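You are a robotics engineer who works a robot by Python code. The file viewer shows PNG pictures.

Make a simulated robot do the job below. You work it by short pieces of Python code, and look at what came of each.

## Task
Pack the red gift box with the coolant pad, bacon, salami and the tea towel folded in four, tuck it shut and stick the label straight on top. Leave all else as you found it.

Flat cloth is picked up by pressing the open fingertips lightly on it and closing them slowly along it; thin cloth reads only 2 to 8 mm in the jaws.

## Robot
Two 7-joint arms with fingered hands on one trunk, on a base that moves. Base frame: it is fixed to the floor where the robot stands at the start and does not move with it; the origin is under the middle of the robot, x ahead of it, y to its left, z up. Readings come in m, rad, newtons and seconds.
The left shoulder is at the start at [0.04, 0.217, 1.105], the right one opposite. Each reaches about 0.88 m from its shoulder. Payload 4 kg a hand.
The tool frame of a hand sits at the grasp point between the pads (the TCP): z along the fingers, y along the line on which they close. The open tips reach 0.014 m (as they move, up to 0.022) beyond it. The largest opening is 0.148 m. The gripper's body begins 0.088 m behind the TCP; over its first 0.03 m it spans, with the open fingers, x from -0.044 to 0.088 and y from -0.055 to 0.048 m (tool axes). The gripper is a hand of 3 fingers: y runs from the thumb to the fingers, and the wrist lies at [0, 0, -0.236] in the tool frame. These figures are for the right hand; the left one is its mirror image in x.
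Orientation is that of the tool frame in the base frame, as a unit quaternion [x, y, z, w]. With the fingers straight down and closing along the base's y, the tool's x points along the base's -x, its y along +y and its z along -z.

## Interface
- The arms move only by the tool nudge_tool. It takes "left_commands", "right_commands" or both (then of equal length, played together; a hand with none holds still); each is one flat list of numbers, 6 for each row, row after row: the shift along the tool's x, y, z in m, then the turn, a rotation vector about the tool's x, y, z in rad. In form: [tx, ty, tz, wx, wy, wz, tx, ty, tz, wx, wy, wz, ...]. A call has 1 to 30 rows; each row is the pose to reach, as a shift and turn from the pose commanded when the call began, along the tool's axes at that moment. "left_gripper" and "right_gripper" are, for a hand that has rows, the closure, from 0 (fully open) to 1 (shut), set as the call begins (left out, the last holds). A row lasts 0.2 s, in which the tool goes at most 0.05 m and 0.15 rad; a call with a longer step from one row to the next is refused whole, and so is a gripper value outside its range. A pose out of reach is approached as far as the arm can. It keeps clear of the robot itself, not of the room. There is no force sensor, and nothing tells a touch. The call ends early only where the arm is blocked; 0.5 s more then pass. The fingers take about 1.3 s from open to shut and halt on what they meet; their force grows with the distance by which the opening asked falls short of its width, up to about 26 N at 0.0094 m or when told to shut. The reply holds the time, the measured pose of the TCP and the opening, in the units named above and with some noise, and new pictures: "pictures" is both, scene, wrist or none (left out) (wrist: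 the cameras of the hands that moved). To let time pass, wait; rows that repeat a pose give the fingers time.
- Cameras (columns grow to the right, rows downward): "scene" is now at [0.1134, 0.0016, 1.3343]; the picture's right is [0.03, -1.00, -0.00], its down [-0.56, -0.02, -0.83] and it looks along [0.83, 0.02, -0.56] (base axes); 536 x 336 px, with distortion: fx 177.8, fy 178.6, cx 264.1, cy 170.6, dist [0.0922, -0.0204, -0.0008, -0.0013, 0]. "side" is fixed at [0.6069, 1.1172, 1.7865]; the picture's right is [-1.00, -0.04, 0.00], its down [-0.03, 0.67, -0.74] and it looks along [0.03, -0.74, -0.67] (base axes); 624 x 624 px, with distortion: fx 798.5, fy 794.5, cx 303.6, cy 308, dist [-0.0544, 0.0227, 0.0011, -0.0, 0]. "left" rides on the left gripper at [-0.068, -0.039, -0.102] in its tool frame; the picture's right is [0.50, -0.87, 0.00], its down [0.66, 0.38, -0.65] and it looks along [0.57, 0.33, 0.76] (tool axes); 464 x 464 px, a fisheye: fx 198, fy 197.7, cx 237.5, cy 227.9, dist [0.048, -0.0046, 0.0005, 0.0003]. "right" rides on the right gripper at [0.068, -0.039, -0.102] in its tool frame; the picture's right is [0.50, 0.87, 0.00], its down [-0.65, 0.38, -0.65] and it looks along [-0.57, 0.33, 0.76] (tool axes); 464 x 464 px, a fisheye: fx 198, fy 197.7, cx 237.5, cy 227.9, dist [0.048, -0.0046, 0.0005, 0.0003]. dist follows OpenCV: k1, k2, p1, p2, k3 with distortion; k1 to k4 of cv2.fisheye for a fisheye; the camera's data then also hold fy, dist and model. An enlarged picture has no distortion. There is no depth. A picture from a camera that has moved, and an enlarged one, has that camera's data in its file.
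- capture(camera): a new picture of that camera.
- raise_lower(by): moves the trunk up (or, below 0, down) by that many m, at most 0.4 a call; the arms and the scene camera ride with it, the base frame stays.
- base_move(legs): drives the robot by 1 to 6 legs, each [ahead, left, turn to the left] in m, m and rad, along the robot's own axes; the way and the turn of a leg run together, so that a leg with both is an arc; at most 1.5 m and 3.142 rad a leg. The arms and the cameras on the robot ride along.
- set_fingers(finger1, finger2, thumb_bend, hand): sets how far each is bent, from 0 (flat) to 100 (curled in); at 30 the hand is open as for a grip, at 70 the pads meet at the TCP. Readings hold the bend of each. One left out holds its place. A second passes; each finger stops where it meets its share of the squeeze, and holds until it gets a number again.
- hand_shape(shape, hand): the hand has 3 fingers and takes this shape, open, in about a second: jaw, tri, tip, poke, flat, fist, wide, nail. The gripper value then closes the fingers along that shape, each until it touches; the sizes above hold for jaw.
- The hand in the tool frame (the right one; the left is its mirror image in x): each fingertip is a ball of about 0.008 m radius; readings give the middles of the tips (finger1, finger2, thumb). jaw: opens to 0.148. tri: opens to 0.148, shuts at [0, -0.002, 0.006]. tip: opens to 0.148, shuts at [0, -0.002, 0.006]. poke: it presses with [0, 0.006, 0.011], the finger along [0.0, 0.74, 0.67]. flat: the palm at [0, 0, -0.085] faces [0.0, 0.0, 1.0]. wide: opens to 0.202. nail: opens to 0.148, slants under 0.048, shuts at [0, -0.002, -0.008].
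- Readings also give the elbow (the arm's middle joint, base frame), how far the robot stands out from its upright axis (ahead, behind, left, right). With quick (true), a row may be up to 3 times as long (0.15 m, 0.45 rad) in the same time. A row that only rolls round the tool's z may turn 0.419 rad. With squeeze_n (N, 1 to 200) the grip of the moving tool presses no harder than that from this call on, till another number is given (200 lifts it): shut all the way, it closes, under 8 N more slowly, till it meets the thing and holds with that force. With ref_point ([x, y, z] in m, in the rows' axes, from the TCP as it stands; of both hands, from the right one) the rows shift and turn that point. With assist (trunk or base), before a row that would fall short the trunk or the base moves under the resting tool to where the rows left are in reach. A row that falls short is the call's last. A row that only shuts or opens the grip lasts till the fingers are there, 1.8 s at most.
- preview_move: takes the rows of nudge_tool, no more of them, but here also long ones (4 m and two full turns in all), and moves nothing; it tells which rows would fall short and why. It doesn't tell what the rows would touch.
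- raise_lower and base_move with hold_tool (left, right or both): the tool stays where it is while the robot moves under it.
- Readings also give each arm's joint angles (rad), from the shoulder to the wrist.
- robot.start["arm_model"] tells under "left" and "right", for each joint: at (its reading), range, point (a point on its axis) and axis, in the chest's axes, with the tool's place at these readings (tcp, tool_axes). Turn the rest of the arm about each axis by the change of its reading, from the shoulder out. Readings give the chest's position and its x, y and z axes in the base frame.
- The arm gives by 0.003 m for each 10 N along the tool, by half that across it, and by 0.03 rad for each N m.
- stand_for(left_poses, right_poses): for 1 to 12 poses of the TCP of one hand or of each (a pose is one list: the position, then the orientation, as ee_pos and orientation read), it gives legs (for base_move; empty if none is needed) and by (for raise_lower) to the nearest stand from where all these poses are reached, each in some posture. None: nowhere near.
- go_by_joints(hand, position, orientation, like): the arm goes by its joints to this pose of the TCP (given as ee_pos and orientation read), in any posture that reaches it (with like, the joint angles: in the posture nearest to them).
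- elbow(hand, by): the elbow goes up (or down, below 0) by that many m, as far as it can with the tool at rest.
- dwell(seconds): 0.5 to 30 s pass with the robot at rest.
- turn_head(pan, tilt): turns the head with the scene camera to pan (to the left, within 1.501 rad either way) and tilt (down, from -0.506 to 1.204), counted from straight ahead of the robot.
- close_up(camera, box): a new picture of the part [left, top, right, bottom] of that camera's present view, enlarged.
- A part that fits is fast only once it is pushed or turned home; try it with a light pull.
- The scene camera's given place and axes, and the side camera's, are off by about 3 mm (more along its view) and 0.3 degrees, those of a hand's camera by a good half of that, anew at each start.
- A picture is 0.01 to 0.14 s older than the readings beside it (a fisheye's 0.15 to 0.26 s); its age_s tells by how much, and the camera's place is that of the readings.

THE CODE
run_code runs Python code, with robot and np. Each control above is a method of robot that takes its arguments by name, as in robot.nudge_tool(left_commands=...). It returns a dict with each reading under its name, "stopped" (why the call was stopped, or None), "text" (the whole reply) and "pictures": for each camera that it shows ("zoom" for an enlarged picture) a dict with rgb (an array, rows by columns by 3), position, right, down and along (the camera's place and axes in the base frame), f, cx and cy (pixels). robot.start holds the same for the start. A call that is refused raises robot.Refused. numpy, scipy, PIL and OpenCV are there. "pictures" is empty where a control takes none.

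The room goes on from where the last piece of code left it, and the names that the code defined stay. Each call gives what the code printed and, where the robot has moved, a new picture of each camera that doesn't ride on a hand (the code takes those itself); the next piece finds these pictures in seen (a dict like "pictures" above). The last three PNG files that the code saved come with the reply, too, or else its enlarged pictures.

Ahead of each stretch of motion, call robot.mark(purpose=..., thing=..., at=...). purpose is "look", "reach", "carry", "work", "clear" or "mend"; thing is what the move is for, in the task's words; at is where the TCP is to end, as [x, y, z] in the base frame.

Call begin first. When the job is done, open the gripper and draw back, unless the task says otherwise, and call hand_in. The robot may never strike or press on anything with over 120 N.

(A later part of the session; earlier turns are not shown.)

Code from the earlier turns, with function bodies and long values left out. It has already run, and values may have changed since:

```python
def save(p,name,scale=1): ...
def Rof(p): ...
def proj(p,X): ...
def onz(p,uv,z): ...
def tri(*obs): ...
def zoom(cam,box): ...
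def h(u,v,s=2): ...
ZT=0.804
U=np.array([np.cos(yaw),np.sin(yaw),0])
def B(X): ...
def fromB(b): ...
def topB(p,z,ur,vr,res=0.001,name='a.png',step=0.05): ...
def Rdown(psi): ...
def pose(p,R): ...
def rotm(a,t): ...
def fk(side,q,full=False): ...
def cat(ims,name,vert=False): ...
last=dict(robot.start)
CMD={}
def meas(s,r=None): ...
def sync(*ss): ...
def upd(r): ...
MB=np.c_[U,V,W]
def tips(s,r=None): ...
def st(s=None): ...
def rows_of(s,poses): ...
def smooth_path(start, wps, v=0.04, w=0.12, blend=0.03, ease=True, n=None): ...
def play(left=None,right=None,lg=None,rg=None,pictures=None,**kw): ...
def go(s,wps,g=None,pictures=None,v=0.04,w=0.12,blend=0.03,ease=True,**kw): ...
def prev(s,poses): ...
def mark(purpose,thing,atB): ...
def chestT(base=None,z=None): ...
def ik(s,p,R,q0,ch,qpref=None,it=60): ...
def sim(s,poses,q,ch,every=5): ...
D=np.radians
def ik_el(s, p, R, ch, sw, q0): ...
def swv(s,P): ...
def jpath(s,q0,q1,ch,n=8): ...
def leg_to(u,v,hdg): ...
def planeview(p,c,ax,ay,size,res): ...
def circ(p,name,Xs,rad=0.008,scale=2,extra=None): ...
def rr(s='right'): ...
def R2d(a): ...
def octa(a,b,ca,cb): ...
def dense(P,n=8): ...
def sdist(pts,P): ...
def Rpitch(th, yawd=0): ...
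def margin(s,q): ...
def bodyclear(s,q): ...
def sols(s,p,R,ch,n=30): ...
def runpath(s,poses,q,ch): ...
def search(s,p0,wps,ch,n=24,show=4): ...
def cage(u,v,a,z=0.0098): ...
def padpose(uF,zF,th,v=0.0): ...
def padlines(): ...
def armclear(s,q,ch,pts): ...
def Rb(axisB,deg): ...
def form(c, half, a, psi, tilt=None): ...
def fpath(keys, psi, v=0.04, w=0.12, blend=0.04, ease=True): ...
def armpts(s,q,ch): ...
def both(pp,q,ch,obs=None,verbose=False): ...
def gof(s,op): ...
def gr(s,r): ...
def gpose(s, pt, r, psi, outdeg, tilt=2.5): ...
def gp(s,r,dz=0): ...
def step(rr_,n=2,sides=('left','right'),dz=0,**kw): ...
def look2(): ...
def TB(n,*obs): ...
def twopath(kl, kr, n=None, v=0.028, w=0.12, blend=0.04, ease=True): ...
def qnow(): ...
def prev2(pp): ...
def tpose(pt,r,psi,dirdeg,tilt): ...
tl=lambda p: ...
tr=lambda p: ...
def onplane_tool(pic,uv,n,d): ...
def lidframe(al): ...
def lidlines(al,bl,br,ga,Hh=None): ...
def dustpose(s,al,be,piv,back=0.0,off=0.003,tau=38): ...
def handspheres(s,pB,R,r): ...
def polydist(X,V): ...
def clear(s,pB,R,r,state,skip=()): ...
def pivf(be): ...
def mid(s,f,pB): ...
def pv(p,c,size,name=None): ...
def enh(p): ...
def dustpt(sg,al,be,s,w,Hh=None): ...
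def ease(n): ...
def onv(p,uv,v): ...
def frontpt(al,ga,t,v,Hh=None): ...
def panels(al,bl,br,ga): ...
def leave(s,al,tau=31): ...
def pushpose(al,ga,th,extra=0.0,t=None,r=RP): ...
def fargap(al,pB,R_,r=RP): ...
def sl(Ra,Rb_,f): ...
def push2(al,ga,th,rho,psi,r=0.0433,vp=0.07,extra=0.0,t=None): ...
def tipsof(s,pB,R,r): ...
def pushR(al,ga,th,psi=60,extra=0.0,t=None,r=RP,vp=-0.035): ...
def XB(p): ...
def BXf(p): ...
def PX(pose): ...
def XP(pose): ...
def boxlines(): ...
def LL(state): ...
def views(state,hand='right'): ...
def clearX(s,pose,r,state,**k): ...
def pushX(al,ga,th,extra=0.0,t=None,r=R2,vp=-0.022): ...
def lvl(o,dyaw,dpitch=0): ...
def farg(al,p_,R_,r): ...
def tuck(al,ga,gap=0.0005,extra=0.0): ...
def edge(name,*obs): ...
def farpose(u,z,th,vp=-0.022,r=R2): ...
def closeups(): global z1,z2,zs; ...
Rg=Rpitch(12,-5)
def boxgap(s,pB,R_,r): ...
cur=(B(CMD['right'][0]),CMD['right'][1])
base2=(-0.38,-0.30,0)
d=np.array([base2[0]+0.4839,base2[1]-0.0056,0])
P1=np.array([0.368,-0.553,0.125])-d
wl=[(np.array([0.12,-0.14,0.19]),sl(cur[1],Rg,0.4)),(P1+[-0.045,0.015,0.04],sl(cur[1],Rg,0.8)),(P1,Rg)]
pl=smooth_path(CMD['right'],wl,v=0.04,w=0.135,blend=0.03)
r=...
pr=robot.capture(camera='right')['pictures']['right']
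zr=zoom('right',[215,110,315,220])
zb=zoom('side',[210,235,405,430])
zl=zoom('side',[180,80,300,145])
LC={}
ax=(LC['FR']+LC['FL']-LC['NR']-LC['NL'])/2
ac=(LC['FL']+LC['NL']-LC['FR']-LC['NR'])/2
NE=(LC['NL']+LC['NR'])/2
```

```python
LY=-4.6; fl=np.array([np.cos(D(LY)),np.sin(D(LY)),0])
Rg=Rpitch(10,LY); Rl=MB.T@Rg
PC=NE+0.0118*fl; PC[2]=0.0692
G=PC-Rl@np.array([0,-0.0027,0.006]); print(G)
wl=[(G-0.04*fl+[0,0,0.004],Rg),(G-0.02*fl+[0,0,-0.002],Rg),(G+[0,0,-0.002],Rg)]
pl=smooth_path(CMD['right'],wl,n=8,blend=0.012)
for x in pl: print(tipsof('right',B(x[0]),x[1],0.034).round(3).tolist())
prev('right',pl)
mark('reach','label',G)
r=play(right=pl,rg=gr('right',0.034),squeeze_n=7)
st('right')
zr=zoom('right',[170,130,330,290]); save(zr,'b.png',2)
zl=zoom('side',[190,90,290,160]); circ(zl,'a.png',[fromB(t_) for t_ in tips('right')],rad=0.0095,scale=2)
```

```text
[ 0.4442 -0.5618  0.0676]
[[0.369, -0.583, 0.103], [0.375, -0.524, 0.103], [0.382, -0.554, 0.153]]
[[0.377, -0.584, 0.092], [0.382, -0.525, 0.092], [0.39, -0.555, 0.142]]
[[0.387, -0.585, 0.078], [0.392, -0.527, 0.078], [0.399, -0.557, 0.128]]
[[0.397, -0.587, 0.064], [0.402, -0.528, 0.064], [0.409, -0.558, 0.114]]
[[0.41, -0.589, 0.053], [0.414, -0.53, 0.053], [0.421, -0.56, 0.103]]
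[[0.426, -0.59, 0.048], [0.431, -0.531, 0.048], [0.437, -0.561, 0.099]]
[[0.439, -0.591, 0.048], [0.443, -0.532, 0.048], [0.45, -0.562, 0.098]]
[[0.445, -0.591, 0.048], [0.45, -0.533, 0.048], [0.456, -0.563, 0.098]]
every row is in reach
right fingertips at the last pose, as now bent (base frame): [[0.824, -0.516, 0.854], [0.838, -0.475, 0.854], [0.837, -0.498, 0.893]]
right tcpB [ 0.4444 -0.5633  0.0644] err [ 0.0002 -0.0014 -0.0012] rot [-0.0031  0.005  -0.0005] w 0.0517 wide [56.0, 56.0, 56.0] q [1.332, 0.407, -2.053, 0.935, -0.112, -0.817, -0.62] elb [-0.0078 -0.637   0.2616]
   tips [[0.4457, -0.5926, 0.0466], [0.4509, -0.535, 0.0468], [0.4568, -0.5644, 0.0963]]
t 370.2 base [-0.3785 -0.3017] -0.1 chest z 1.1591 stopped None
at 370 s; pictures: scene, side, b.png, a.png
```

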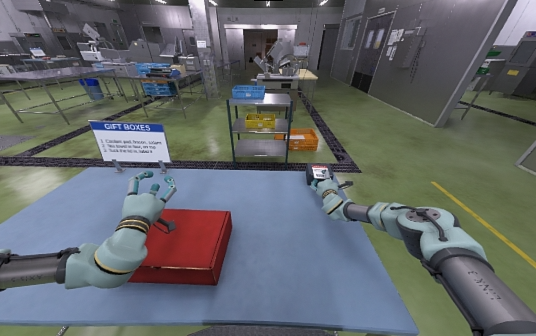

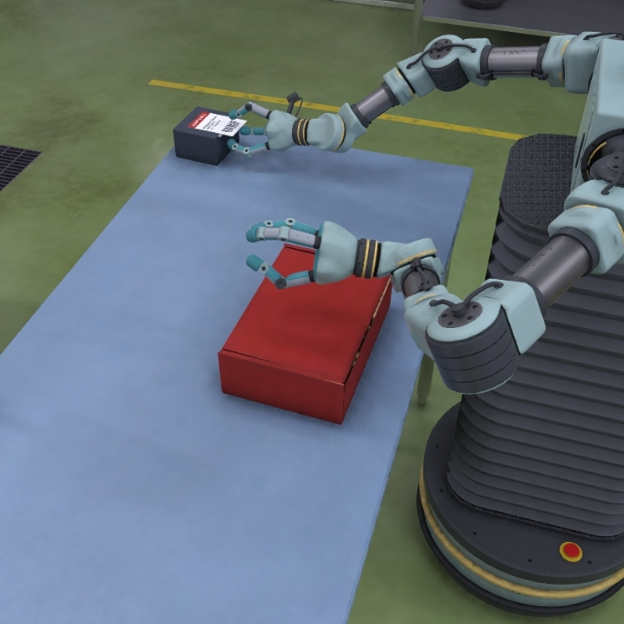

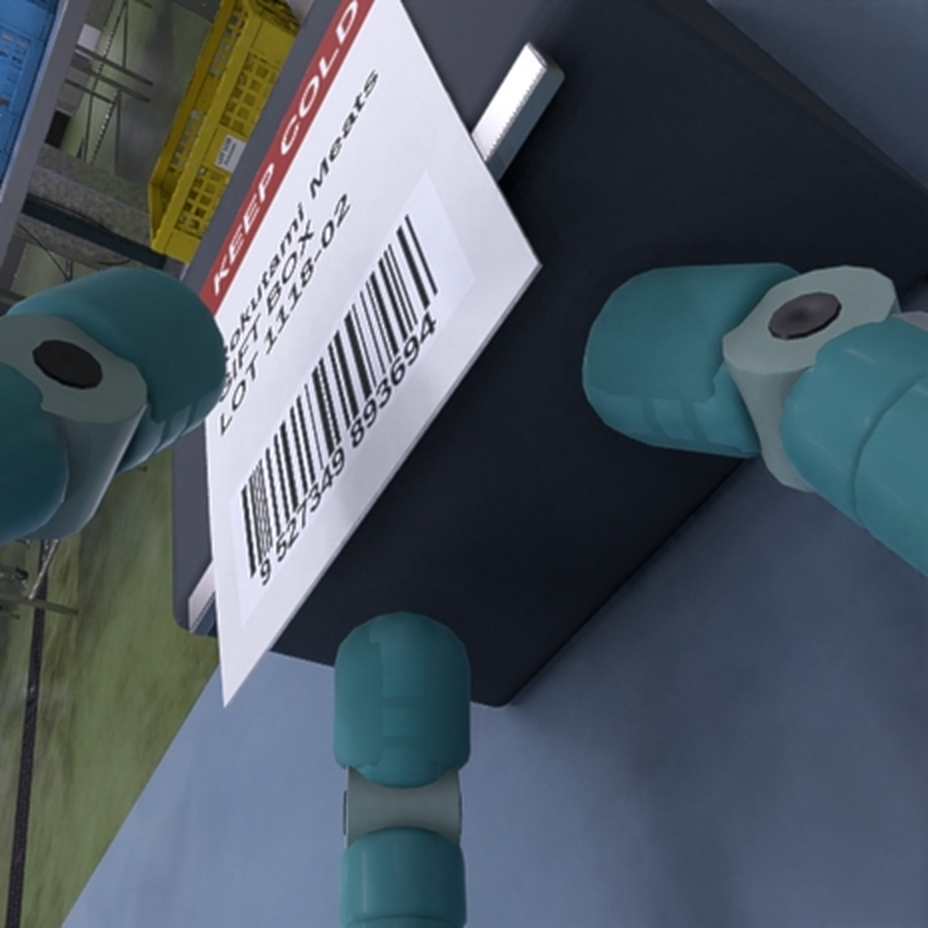

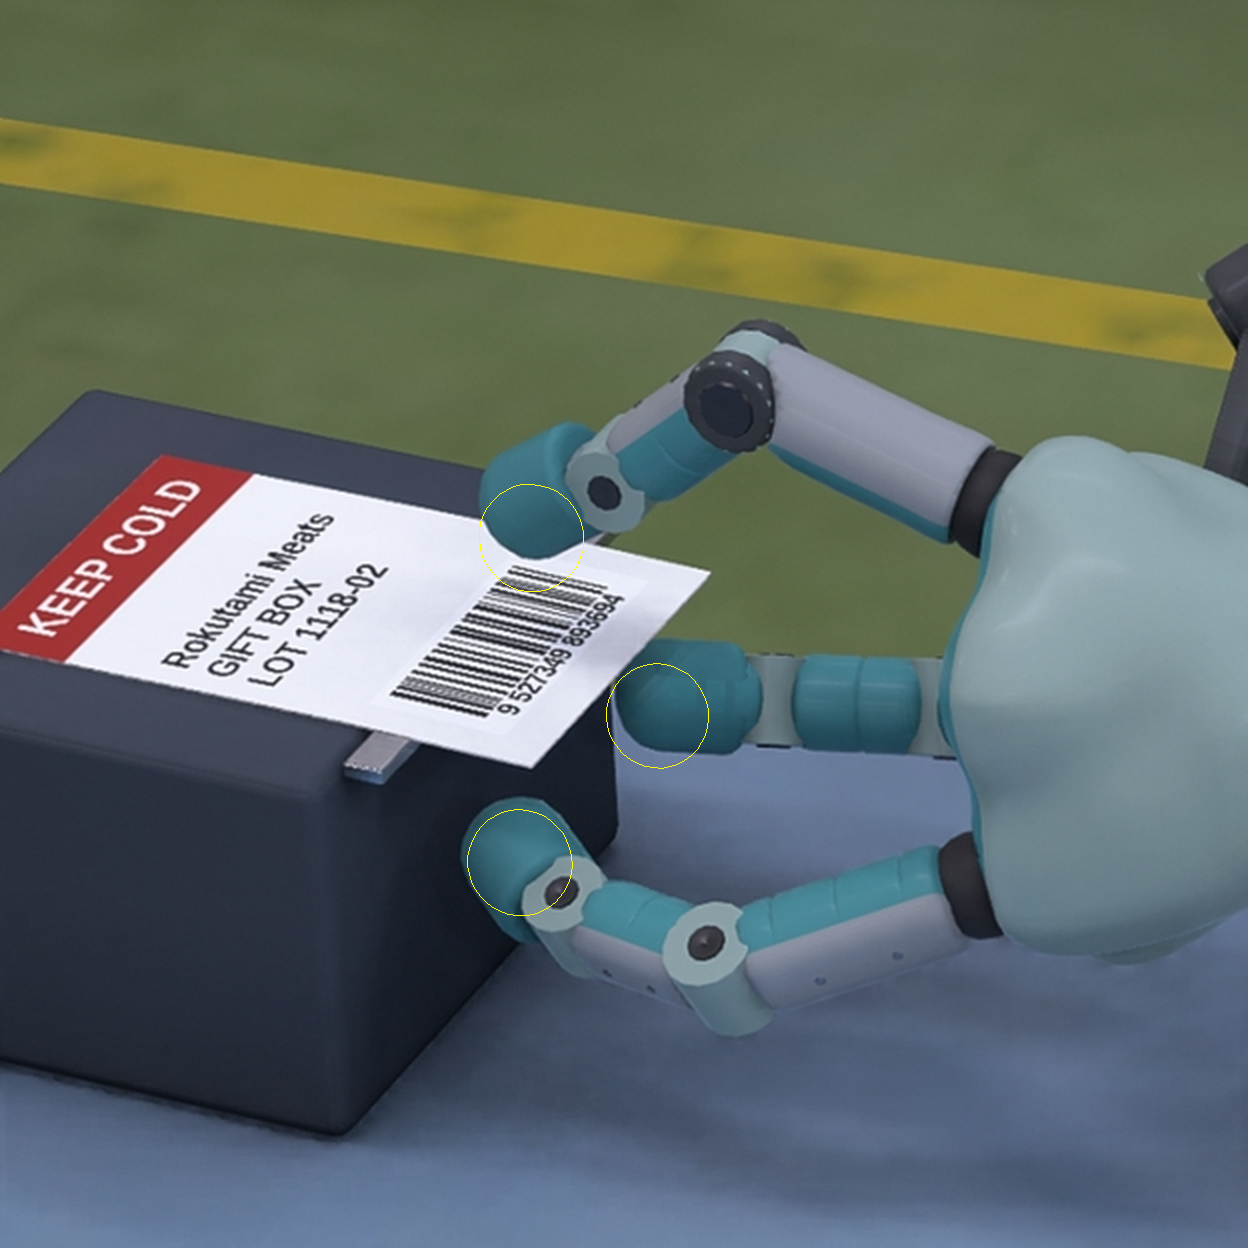

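```python
a=TB('NL',(zr,h(225,708)),(zl,h(531-1,767+19))); b=TB('NR',(zr,h(541,264)),(zl,h(711-1,573+19)))
c=TB('barL',(zr,h(190,627)),(zl,h(380-1,772+19)))
m_=(a+b)/2; pm,Rm=meas('right'); print('edge mid',m_,'in tool',Rm.T@(fromB(m_)-pm),'bar in tool',Rm.T@(fromB(c)-pm))
```

```text
NL [ 0.4436 -0.5259  0.0685] [0.0004, 0.0004]
NR [ 0.4371 -0.6017  0.0684] [0.0005, 0.0005]
barL [ 0.4693 -0.5167  0.0684] [0.0002, 0.0002]
edge mid [ 0.4403 -0.5638  0.0685] in tool [ 0.0009 -0.0033 -0.0046] bar in tool [-0.0485 -0.0077  0.0198]
at 370 s; pictures: none, as the robot has not moved
```

```python
p0=B(CMD['right'][0]); G2=p0+[0.0004,0.0005,0.003]
mark('reach','label',G2)
r=play(right=[(fromB(p0*0.4+G2*0.6),Rg),(fromB(G2),Rg),(fromB(G2),Rg)],rg=1,squeeze_n=15)
st('right')
def labviews():
    global zr,zl
    zr=zoom('right',[150,80,350,280]); save(zr,'b.png',2)
    p=proj(seen['side'],np.array([meas('right')[0]+0.03*U]))[0]
    zl=zoom('side',[int(p[0]-55),int(p[1]-40),int(p[0]+55),int(p[1]+40)]); save(zl,'a.png',1.6)
labviews()
```

```text
right tcpB [ 0.4457 -0.5636  0.066 ] err [ 0.0011 -0.0023 -0.0026] rot [-0.002   0.0043 -0.0014] w 0.027 wide [63.0, 64.0, 62.0] q [1.337, 0.405, -2.053, 0.934, -0.106, -0.812, -0.628] elb [-0.0068 -0.6365  0.2625]
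   tips [[0.4481, -0.582, 0.0546], [0.4521, -0.5461, 0.0555], [0.455, -0.5649, 0.0859]]
t 371.3 base [-0.3785 -0.3017] -0.1 chest z 1.1591 stopped None
at 372 s; pictures: scene, side, b.png, a.png
```

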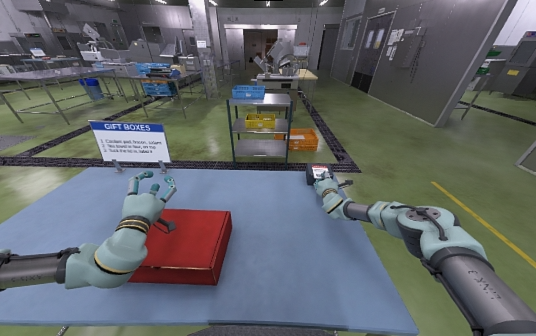

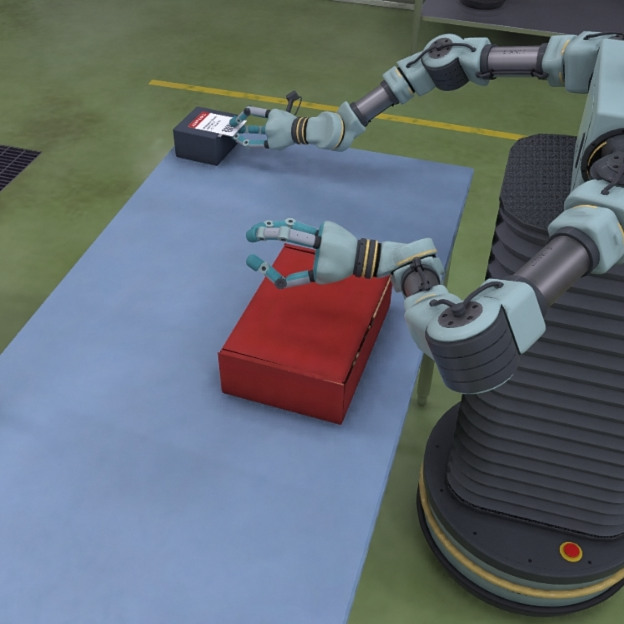

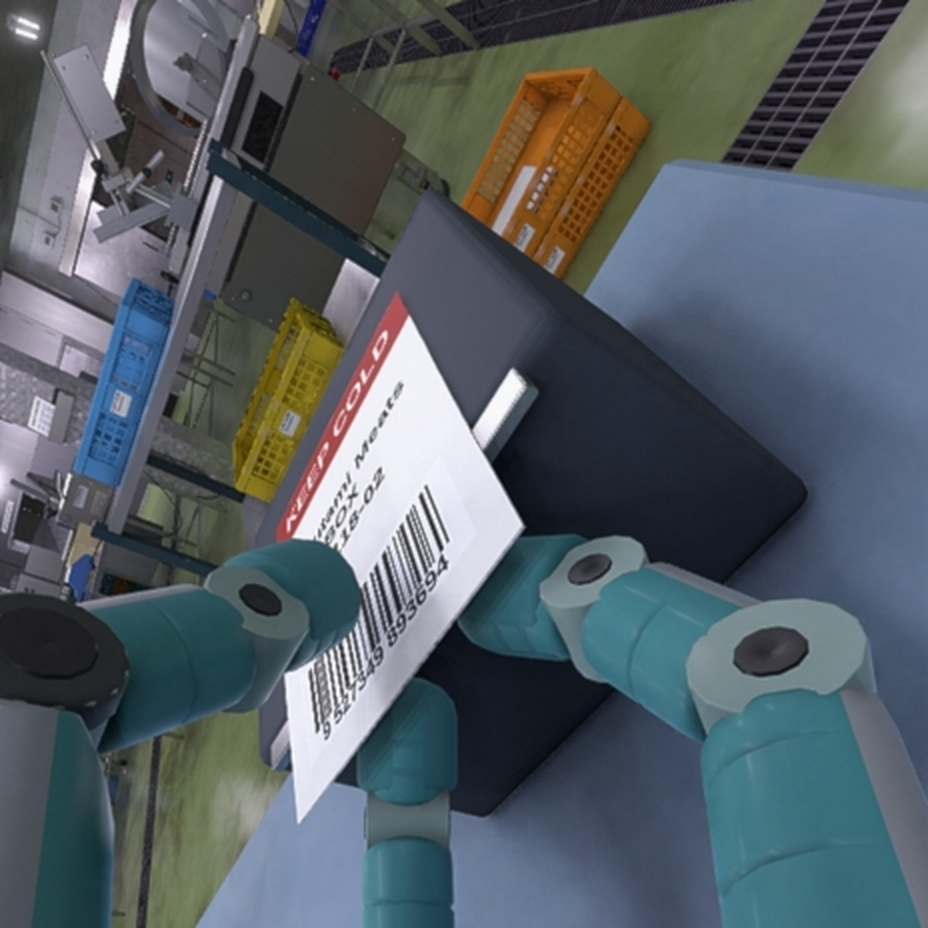

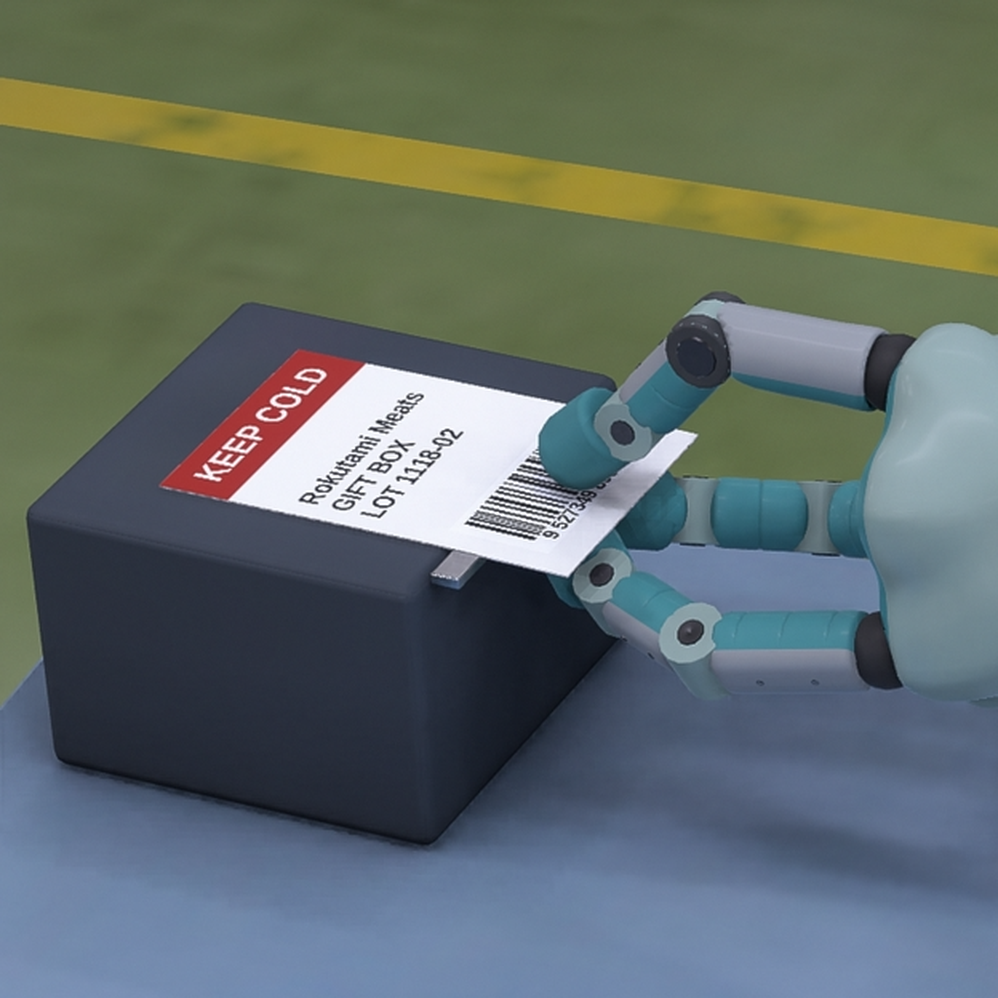

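```python
r=robot.capture(camera='right'); print(r['text'][:900])
labviews()
```

```text
taken
at 372 s; pictures: b.png, a.png
```

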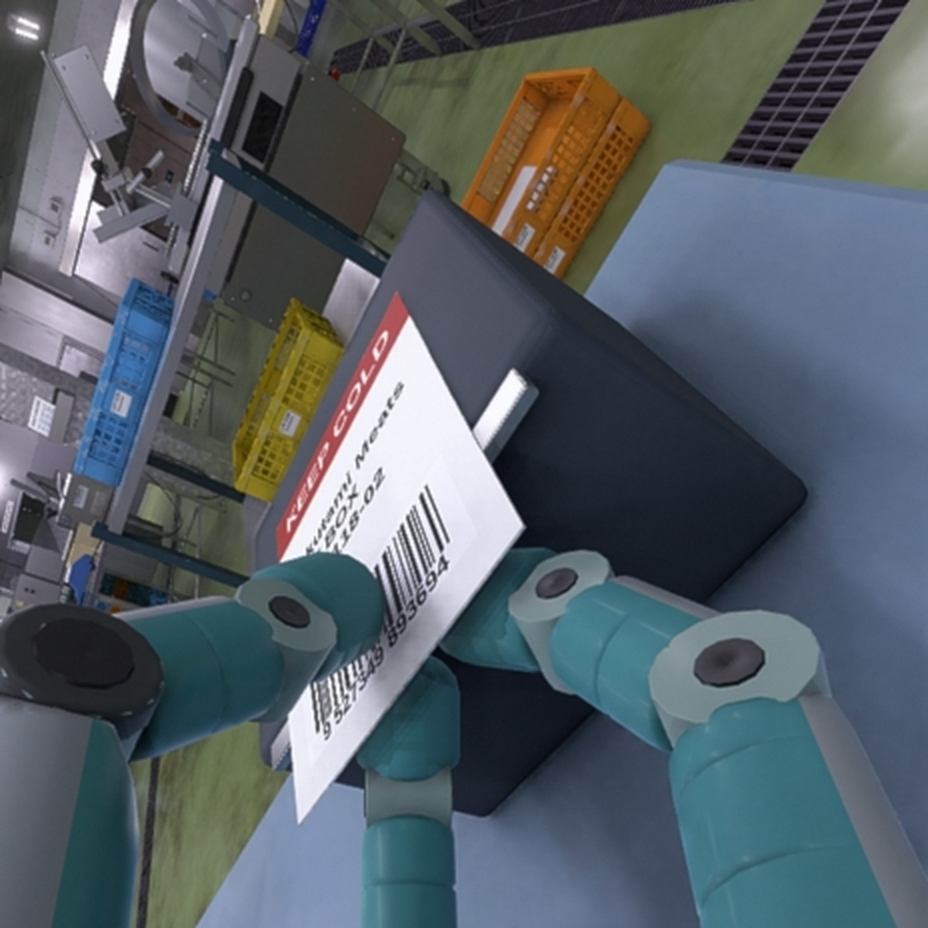

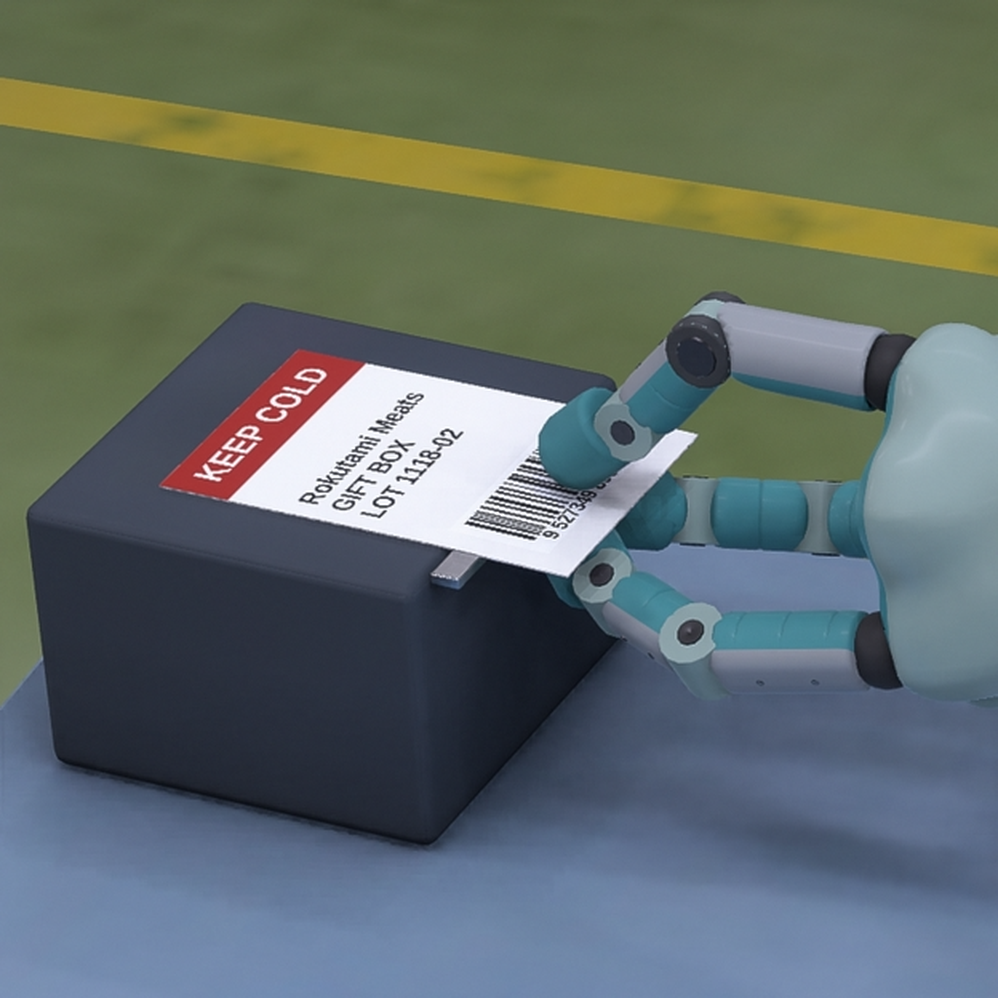

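```python
r=upd(robot.dwell(seconds=0.7)); st('right'); labviews()
```

```text
right tcpB [ 0.4455 -0.5628  0.0677] err [ 0.0009 -0.0014 -0.0009] rot [-0.002   0.0043 -0.0014] w 0.0021 wide [71.0, 71.0, 68.0] q [1.337, 0.403, -2.053, 0.932, -0.106, -0.81, -0.628] elb [-0.0068 -0.6365  0.2625]
   tips [[0.449, -0.5687, 0.0645], [0.4505, -0.5583, 0.0652], [0.453, -0.5627, 0.0763]]
t 372.7 base [-0.3785 -0.3017] -0.1 chest z 1.1592 stopped None
at 373 s; pictures: scene, side, b.png, a.png
```

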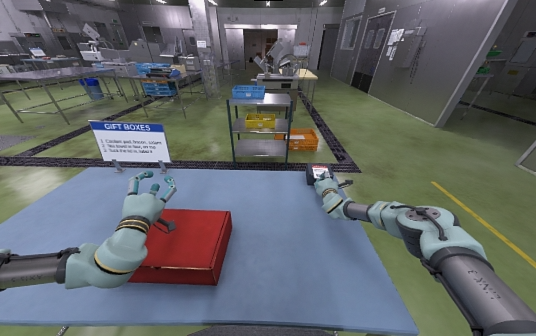

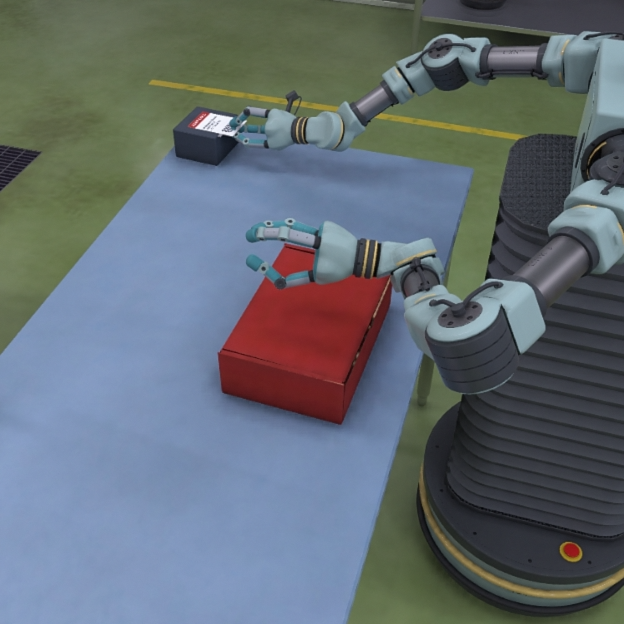

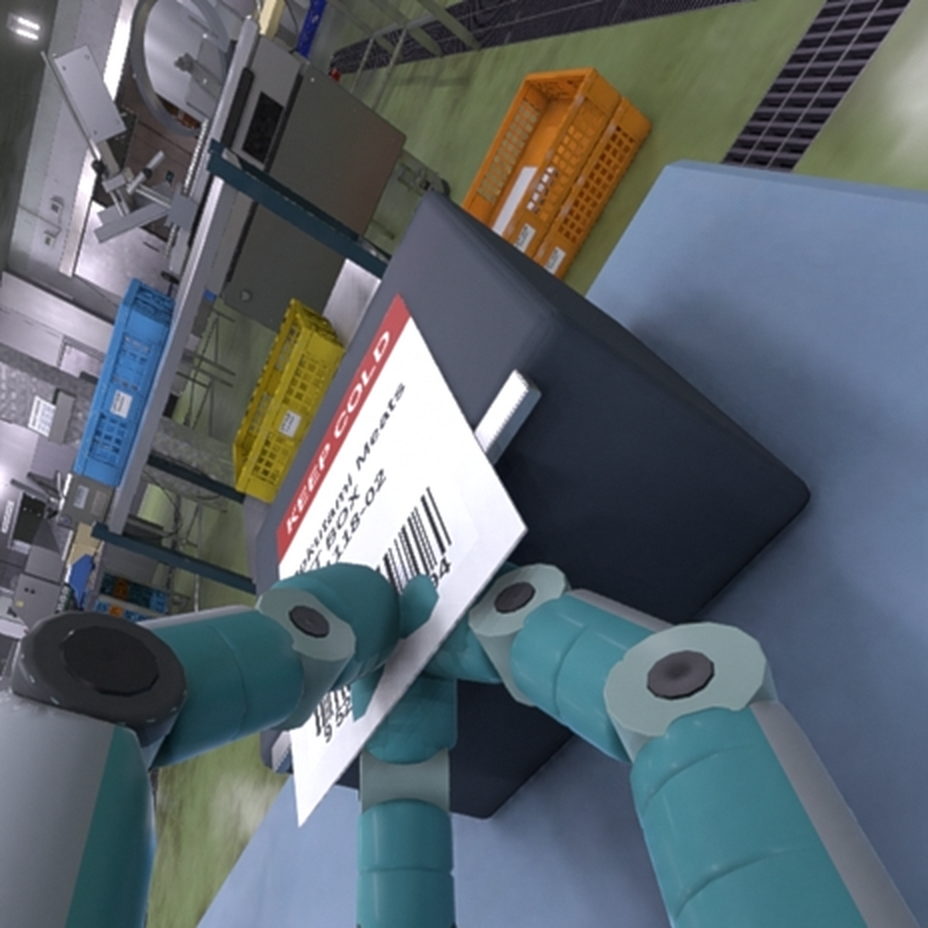

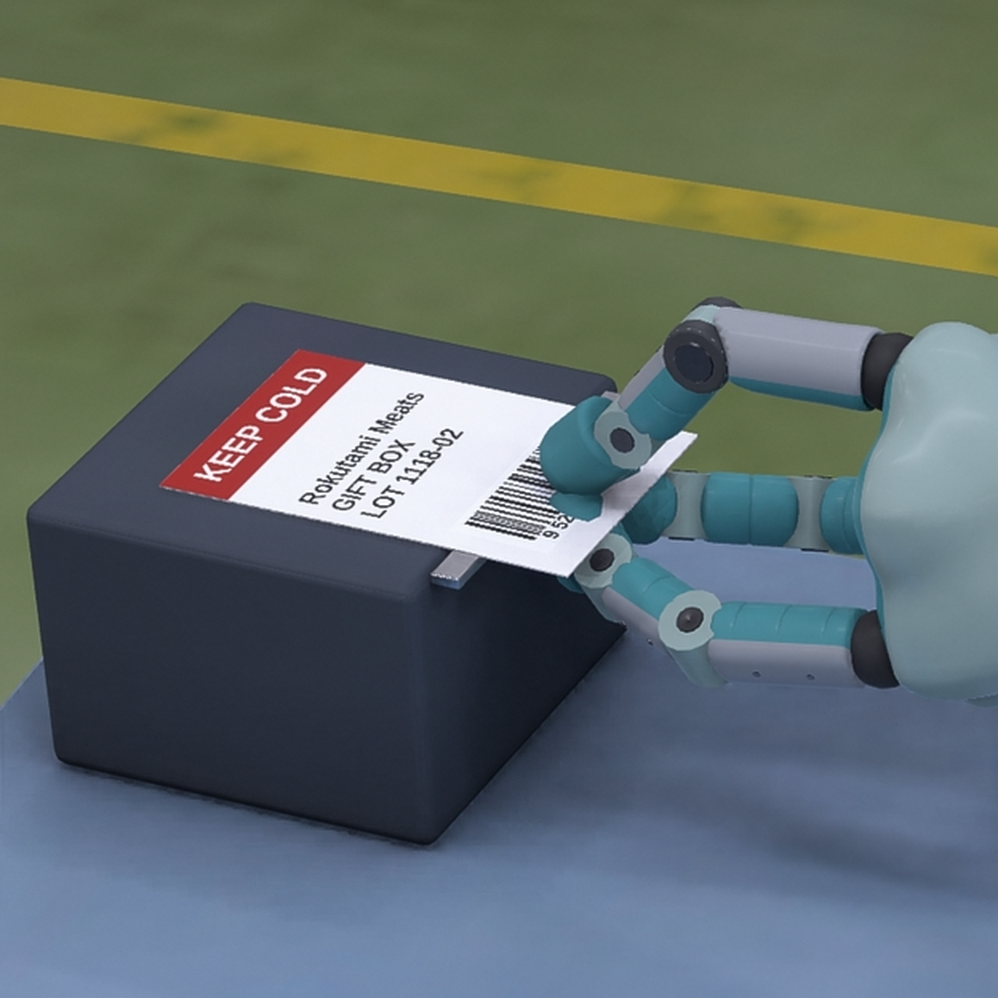

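```python
p0=B(CMD['right'][0]); G3=p0+[0,0,0.024]-0.003*fl
pl=smooth_path(CMD['right'],[(G3,Rg)],n=5)
mark('carry','label',G3)
r=play(right=pl); st('right'); labviews()
```

```text
right tcpB [ 0.4425 -0.5618  0.0917] err [ 0.0009 -0.0007 -0.0009] rot [-0.002   0.0043 -0.0014] w 0.002 wide [71.0, 71.0, 68.0] q [1.407, 0.442, -2.084, 1.045, -0.021, -0.86, -0.663] elb [-0.0066 -0.6474  0.2842]
   tips [[0.446, -0.5677, 0.0885], [0.4474, -0.5575, 0.0883], [0.4501, -0.5617, 0.1003]]
t 374.2 base [-0.3786 -0.3017] -0.1 chest z 1.1579 stopped None
at 374 s; pictures: scene, side, b.png, a.png
```

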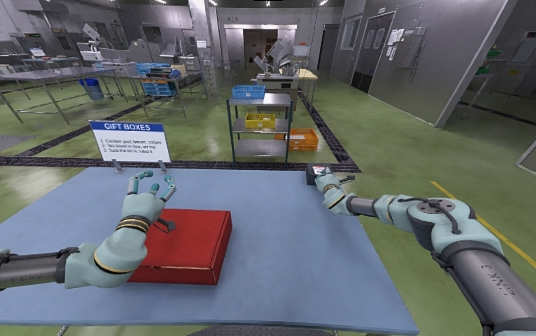

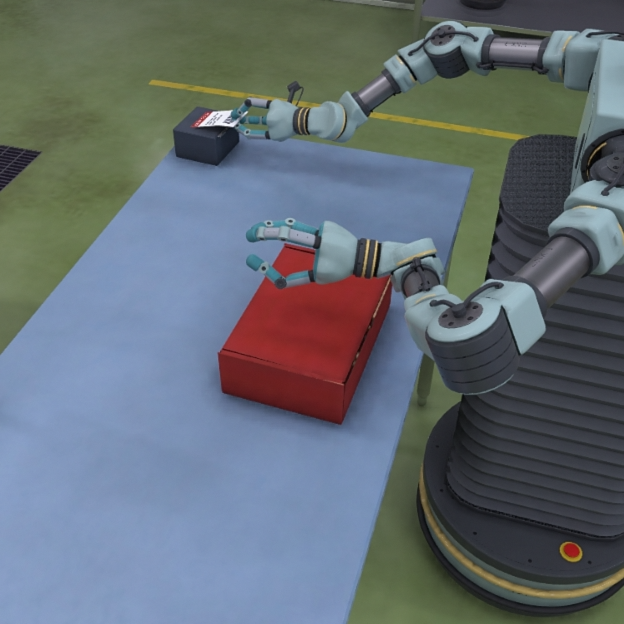

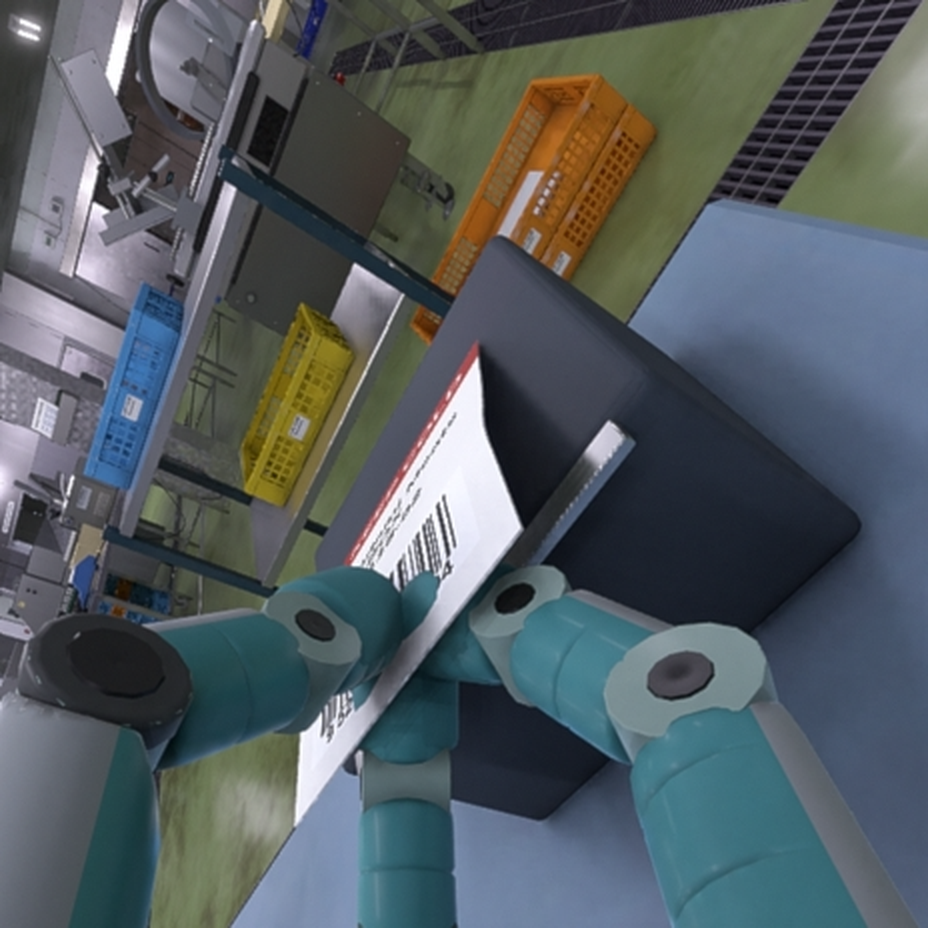

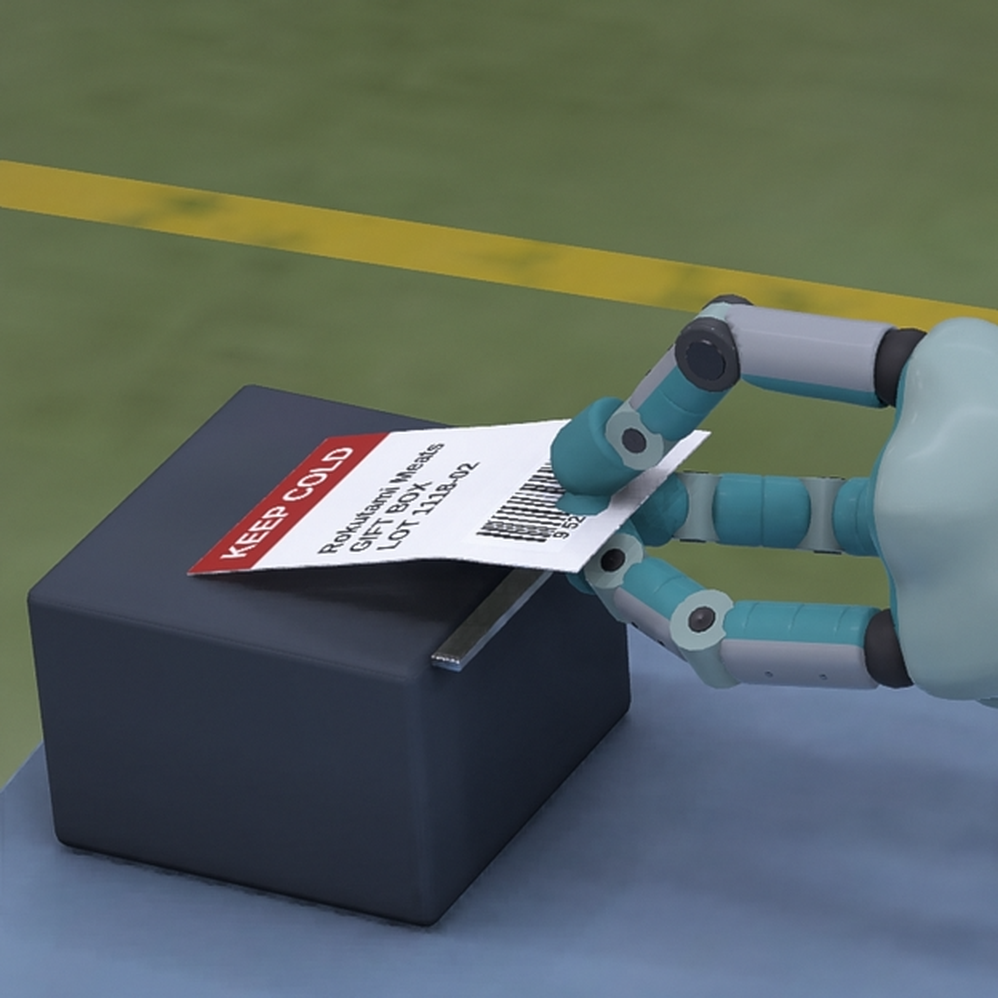

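```python
bnow=B([*last['robot x, y, heading'][:2],ZT])[:2]
Rp_=Rpitch(25,-2.05)
for b3 in ((-0.49,0.0),(-0.49,-0.08),(-0.50,-0.14),(-0.52,-0.08)):
    d=np.array([b3[0]-bnow[0],b3[1]-bnow[1],0]); ch3=chestT(base=(b3[0],b3[1],-0.1))
    P2=np.array([0.045,-0.003,0.19]); c=B(CMD['right'][0])
    pl=smooth_path(CMD['right'],[(c+[-0.015,0,0.04],Rg),(P2-d,Rp_)],v=0.035)
    m,j,E,bc,qs=runpath('right',pl,qnow()['right'],chestT()); print(b3,'carry m %.2f j %.2f E %.3f body %.3f'%(m,j,E,bc),qs[-1].round(2))
    pg=smooth_path((fromB(P2),Rp_),[(np.array([0.048,-0.003,0.11]),Rpitch(30,-2)),(np.array([0.0,-0.003,0.115]),Rpitch(30,-2)),(np.array([0.0,-0.2,0.2]),Rpitch(30,-2))],v=0.02)
    m,j,E,bc,q2=runpath('right',pg,qs[-1],ch3); print('    place m %.2f j %.2f E %.3f body %.3f'%(m,j,E,bc),q2[5].round(2),q2[-1].round(2))
    L0=(fromB(B(CMD['left'][0])+d),CMD['left'][1]); Rv=Rdown(D(238))
    pL_=smooth_path(L0,[(np.array([0.11,B(L0[0])[1]-0.08,0.22]),sl(L0[1],Rv,0.6)),(np.array([0.132,0.01,0.15]),Rv),(np.array([0.132,-0.003,0.105]),Rv),(np.array([0.045,0,0.105]),Rv)],v=0.035)
    m,j,E,bc,q3=runpath('left',pL_,qnow()['left'],ch3); print('    left n %d m %.2f j %.2f E %.3f body %.3f'%(len(pL_),m,j,E,bc),q3[len(q3)//3].round(2),q3[-5].round(2),q3[-1].round(2),'arm-arm %.3f'%np.linalg.norm(armpts('left',q3[-5],ch3)[:,None]-armpts('right',q2[5],ch3)[None],axis=2).min())
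```

```text
(-0.49, 0.0) carry m 0.34 j 0.16 E 0.000 body 0.056 [ 1.5   0.21 -1.74  2.17  1.31 -2.46 -0.31]
    place m 0.00 j 0.11 E 0.026 body 0.004 [ 1.37  0.2  -1.81  2.11  1.16 -2.35 -0.36] [ 1.54  0.85 -1.72  2.51  1.1  -2.09 -0.7 ]
    left n 25 m 0.00 j 0.37 E 0.000 body 0.105 [ 2.14  1.11 -2.34  2.11  0.74 -0.66  0.54] [ 1.79 -0.11 -2.26  0.73  2.73 -1.55 -1.01] [ 1.95 -0.01 -2.33  1.34  2.55 -1.18 -0.81] arm-arm 0.101
(-0.49, -0.08) carry m 0.34 j 0.14 E 0.000 body 0.056 [ 1.45 -0.   -1.68  1.96  1.34 -2.52 -0.33]
    place m 0.01 j 0.11 E 0.000 body 0.004 [ 1.33 -0.01 -1.76  1.9   1.2  -2.38 -0.38] [ 1.43  0.55 -1.58  2.5   1.42 -2.53 -0.39]
    left n 25 m 0.00 j 0.37 E 0.000 body 0.105 [ 2.14  1.11 -2.34  2.11  0.74 -0.66  0.54] [ 1.85  0.08 -2.3   0.96  2.66 -1.44 -1.08] [ 2.    0.17 -2.38  1.49  2.47 -1.13 -0.88] arm-arm 0.101
(-0.5, -0.14) carry m 0.25 j 0.13 E 0.000 body 0.064 [ 1.45 -0.16 -1.66  1.74  1.25 -2.4  -0.46]
    place m 0.15 j 0.10 E 0.000 body 0.014 [ 1.34 -0.16 -1.75  1.68  1.15 -2.26 -0.48] [ 1.46  0.36 -1.6   2.37  1.53 -2.63 -0.26]
    left n 25 m 0.00 j 0.40 E 0.000 body 0.105 [ 2.14  1.09 -2.35  2.08  0.73 -0.64  0.55] [ 1.85  0.18 -2.32  0.96  2.65 -1.45 -1.17] [ 2.    0.29 -2.4   1.5   2.44 -1.14 -0.96] arm-arm 0.101
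(-0.52, -0.08) carry m 0.41 j 0.13 E 0.000 body 0.081 [ 1.51  0.01 -1.72  1.87  1.22 -2.29 -0.48]
    place m 0.11 j 0.09 E 0.000 body 0.033 [ 1.39 -0.   -1.79  1.81  1.12 -2.18 -0.49] [ 1.54  0.57 -1.69  2.4   1.25 -2.24 -0.55]
    left n 25 m 0.00 j 0.45 E 0.000 body 0.105 [ 2.14  1.05 -2.38  2.03  0.71 -0.59  0.56] [ 1.76  0.   -2.26  0.65  2.73 -1.6  -1.15] [ 1.94  0.15 -2.35  1.33  2.52 -1.22 -0.94] arm-arm 0.101
at 374 s; pictures: none, as the robot has not moved
```

```python
b3=(-0.505,-0.07,0); d=np.array([b3[0]-bnow[0],b3[1]-bnow[1],0])
P2=np.array([0.045,-0.004,0.19]); c=B(CMD['right'][0]); Rp_=Rpitch(20,-2.05)
pl=smooth_path(CMD['right'],[(c+[-0.012,0,0.045],Rg),(c+[-0.07,0.05,0.085],sl(Rg,Rp_,0.25)),(P2-d,Rp_)],v=0.035)
prev('right',pl)
mark('carry','label',P2)
r=play(right=pl); st('right')
zr=zoom('right',[150,80,350,280]); save(zr,'b.png',2)
p=proj(seen['side'],np.array([meas('right')[0]+0.03*U]))[0]
zl=zoom('side',[int(p[0]-70),int(p[1]-50),int(p[0]+70),int(p[1]+70)]); save(zl,'a.png',1.6)
```

```text
every row is in reach
right fingertips at the last pose, as now bent (base frame): [[0.65, -0.116, 0.99], [0.653, -0.106, 0.99], [0.656, -0.111, 1.0]]
right tcpB [ 0.172  -0.2371  0.1903] err [ 0.0006 -0.0014  0.0003] rot [0.0014 0.0047 0.0021] w 0.0022 wide [71.0, 71.0, 68.0] q [1.422, 0.028, -1.696, 1.963, 1.213, -2.527, -0.353] elb [ 0.0178 -0.497   0.2935]
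   tips [[0.1751, -0.2428, 0.1864], [0.176, -0.2326, 0.1862], [0.1809, -0.2368, 0.1975]]
t 378.4 base [-0.3785 -0.3017] -0.1 chest z 1.1563 stopped None
at 378 s; pictures: scene, side, b.png, a.png
```

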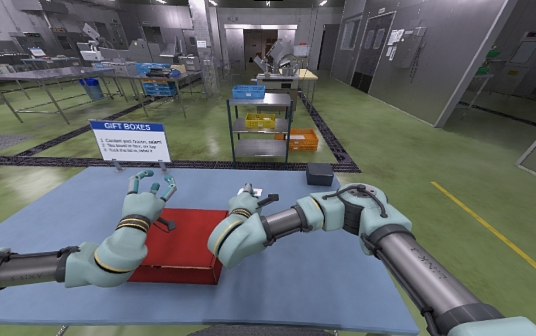

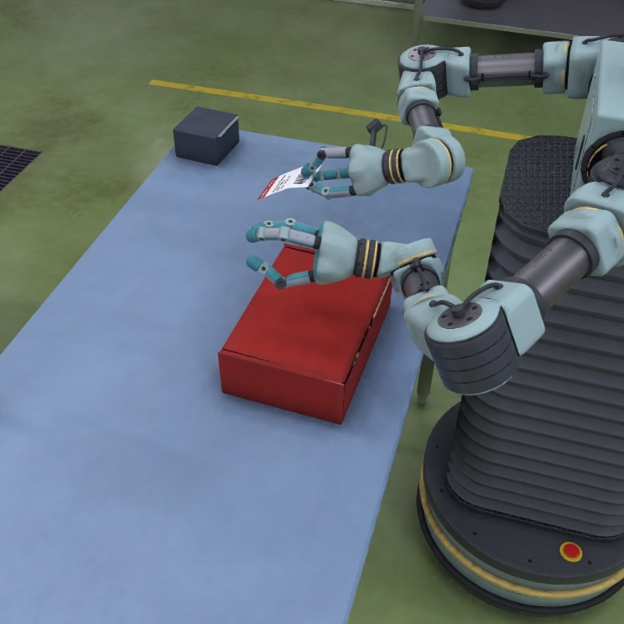

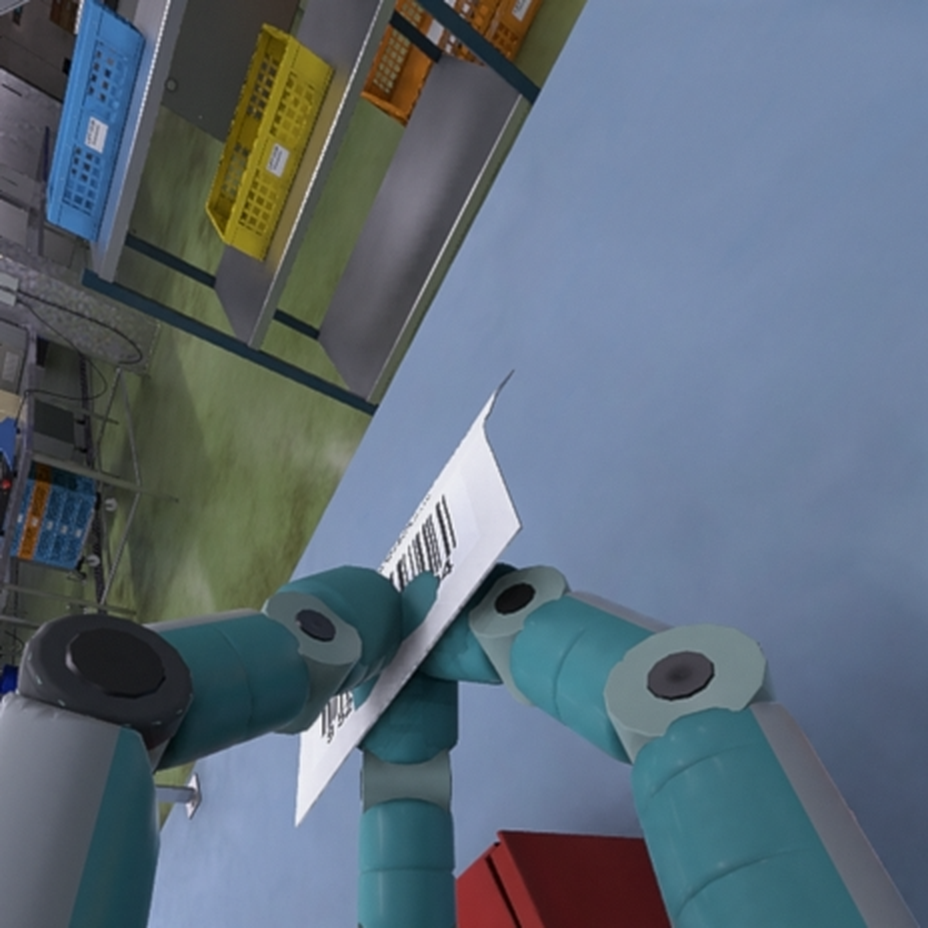

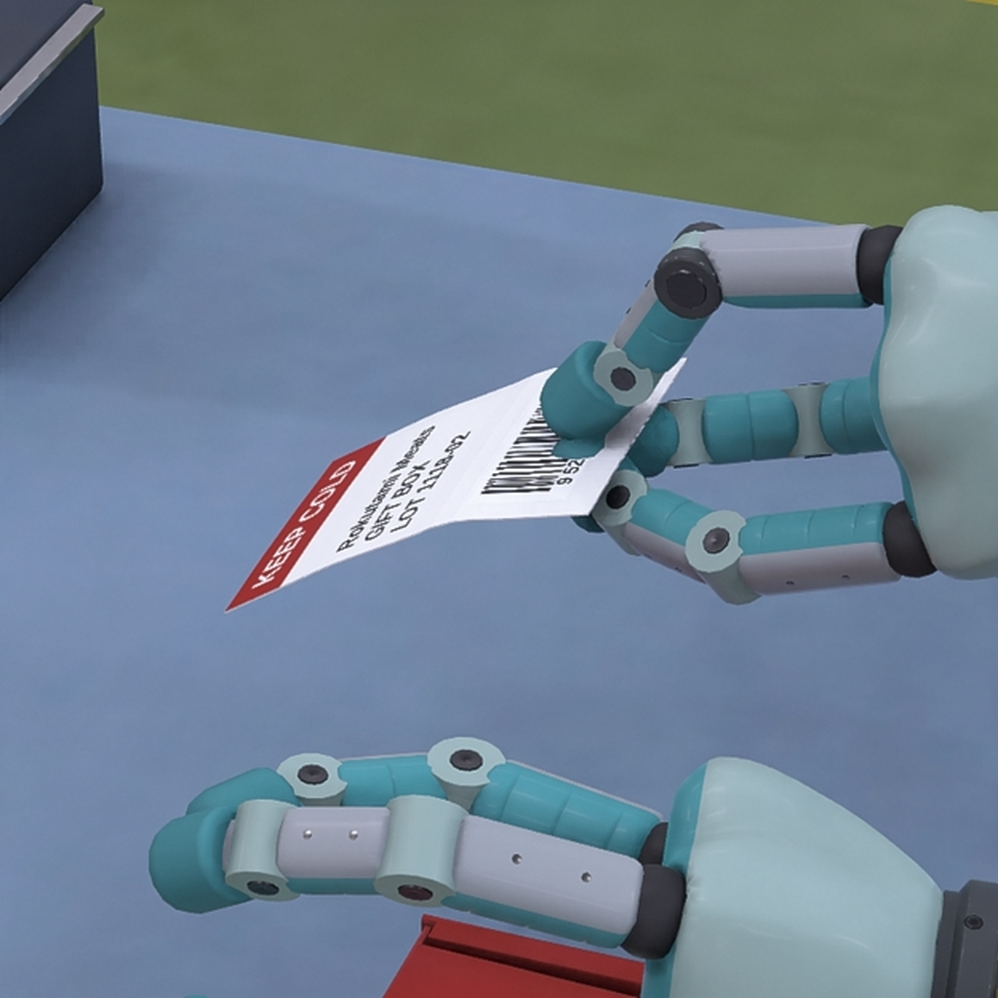

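```python
pm,Rm=meas('right'); LT={}
for n,a,b in (('FR',(514,371),(411,425)),('NR',(522,525),(686,358)),('NL',(297,826),(588,515))):
    LT[n]=TB(n,(zr,h(*a)),(zl,h(b[0],b[1]+12,1.6))); print('   tool',(Rm.T@(fromB(LT[n])-pm)).round(4))
print('FL',onv(zl,h(227,611+12,1.6),LT['NL'][1]-0.004),'kinkL',onv(zl,h(452,520+12,1.6),LT['NL'][1]-0.002))
```

```text
FR [ 0.2413 -0.2815  0.1548] [0.0002, 0.0002]
   tool [0.0415 0.0091 0.0789]
NR [ 0.1632 -0.2747  0.194 ] [0.0005, 0.0005]
   tool [ 0.0379 -0.001  -0.008 ]
NL [ 0.166  -0.1976  0.1943] [0.0003, 0.0003]
   tool [-0.0392 -0.0012 -0.0085]
FL [ 0.2651 -0.2016  0.1429] kinkL [ 0.2026 -0.1996  0.1846]
at 378 s; pictures: none, as the robot has not moved
```

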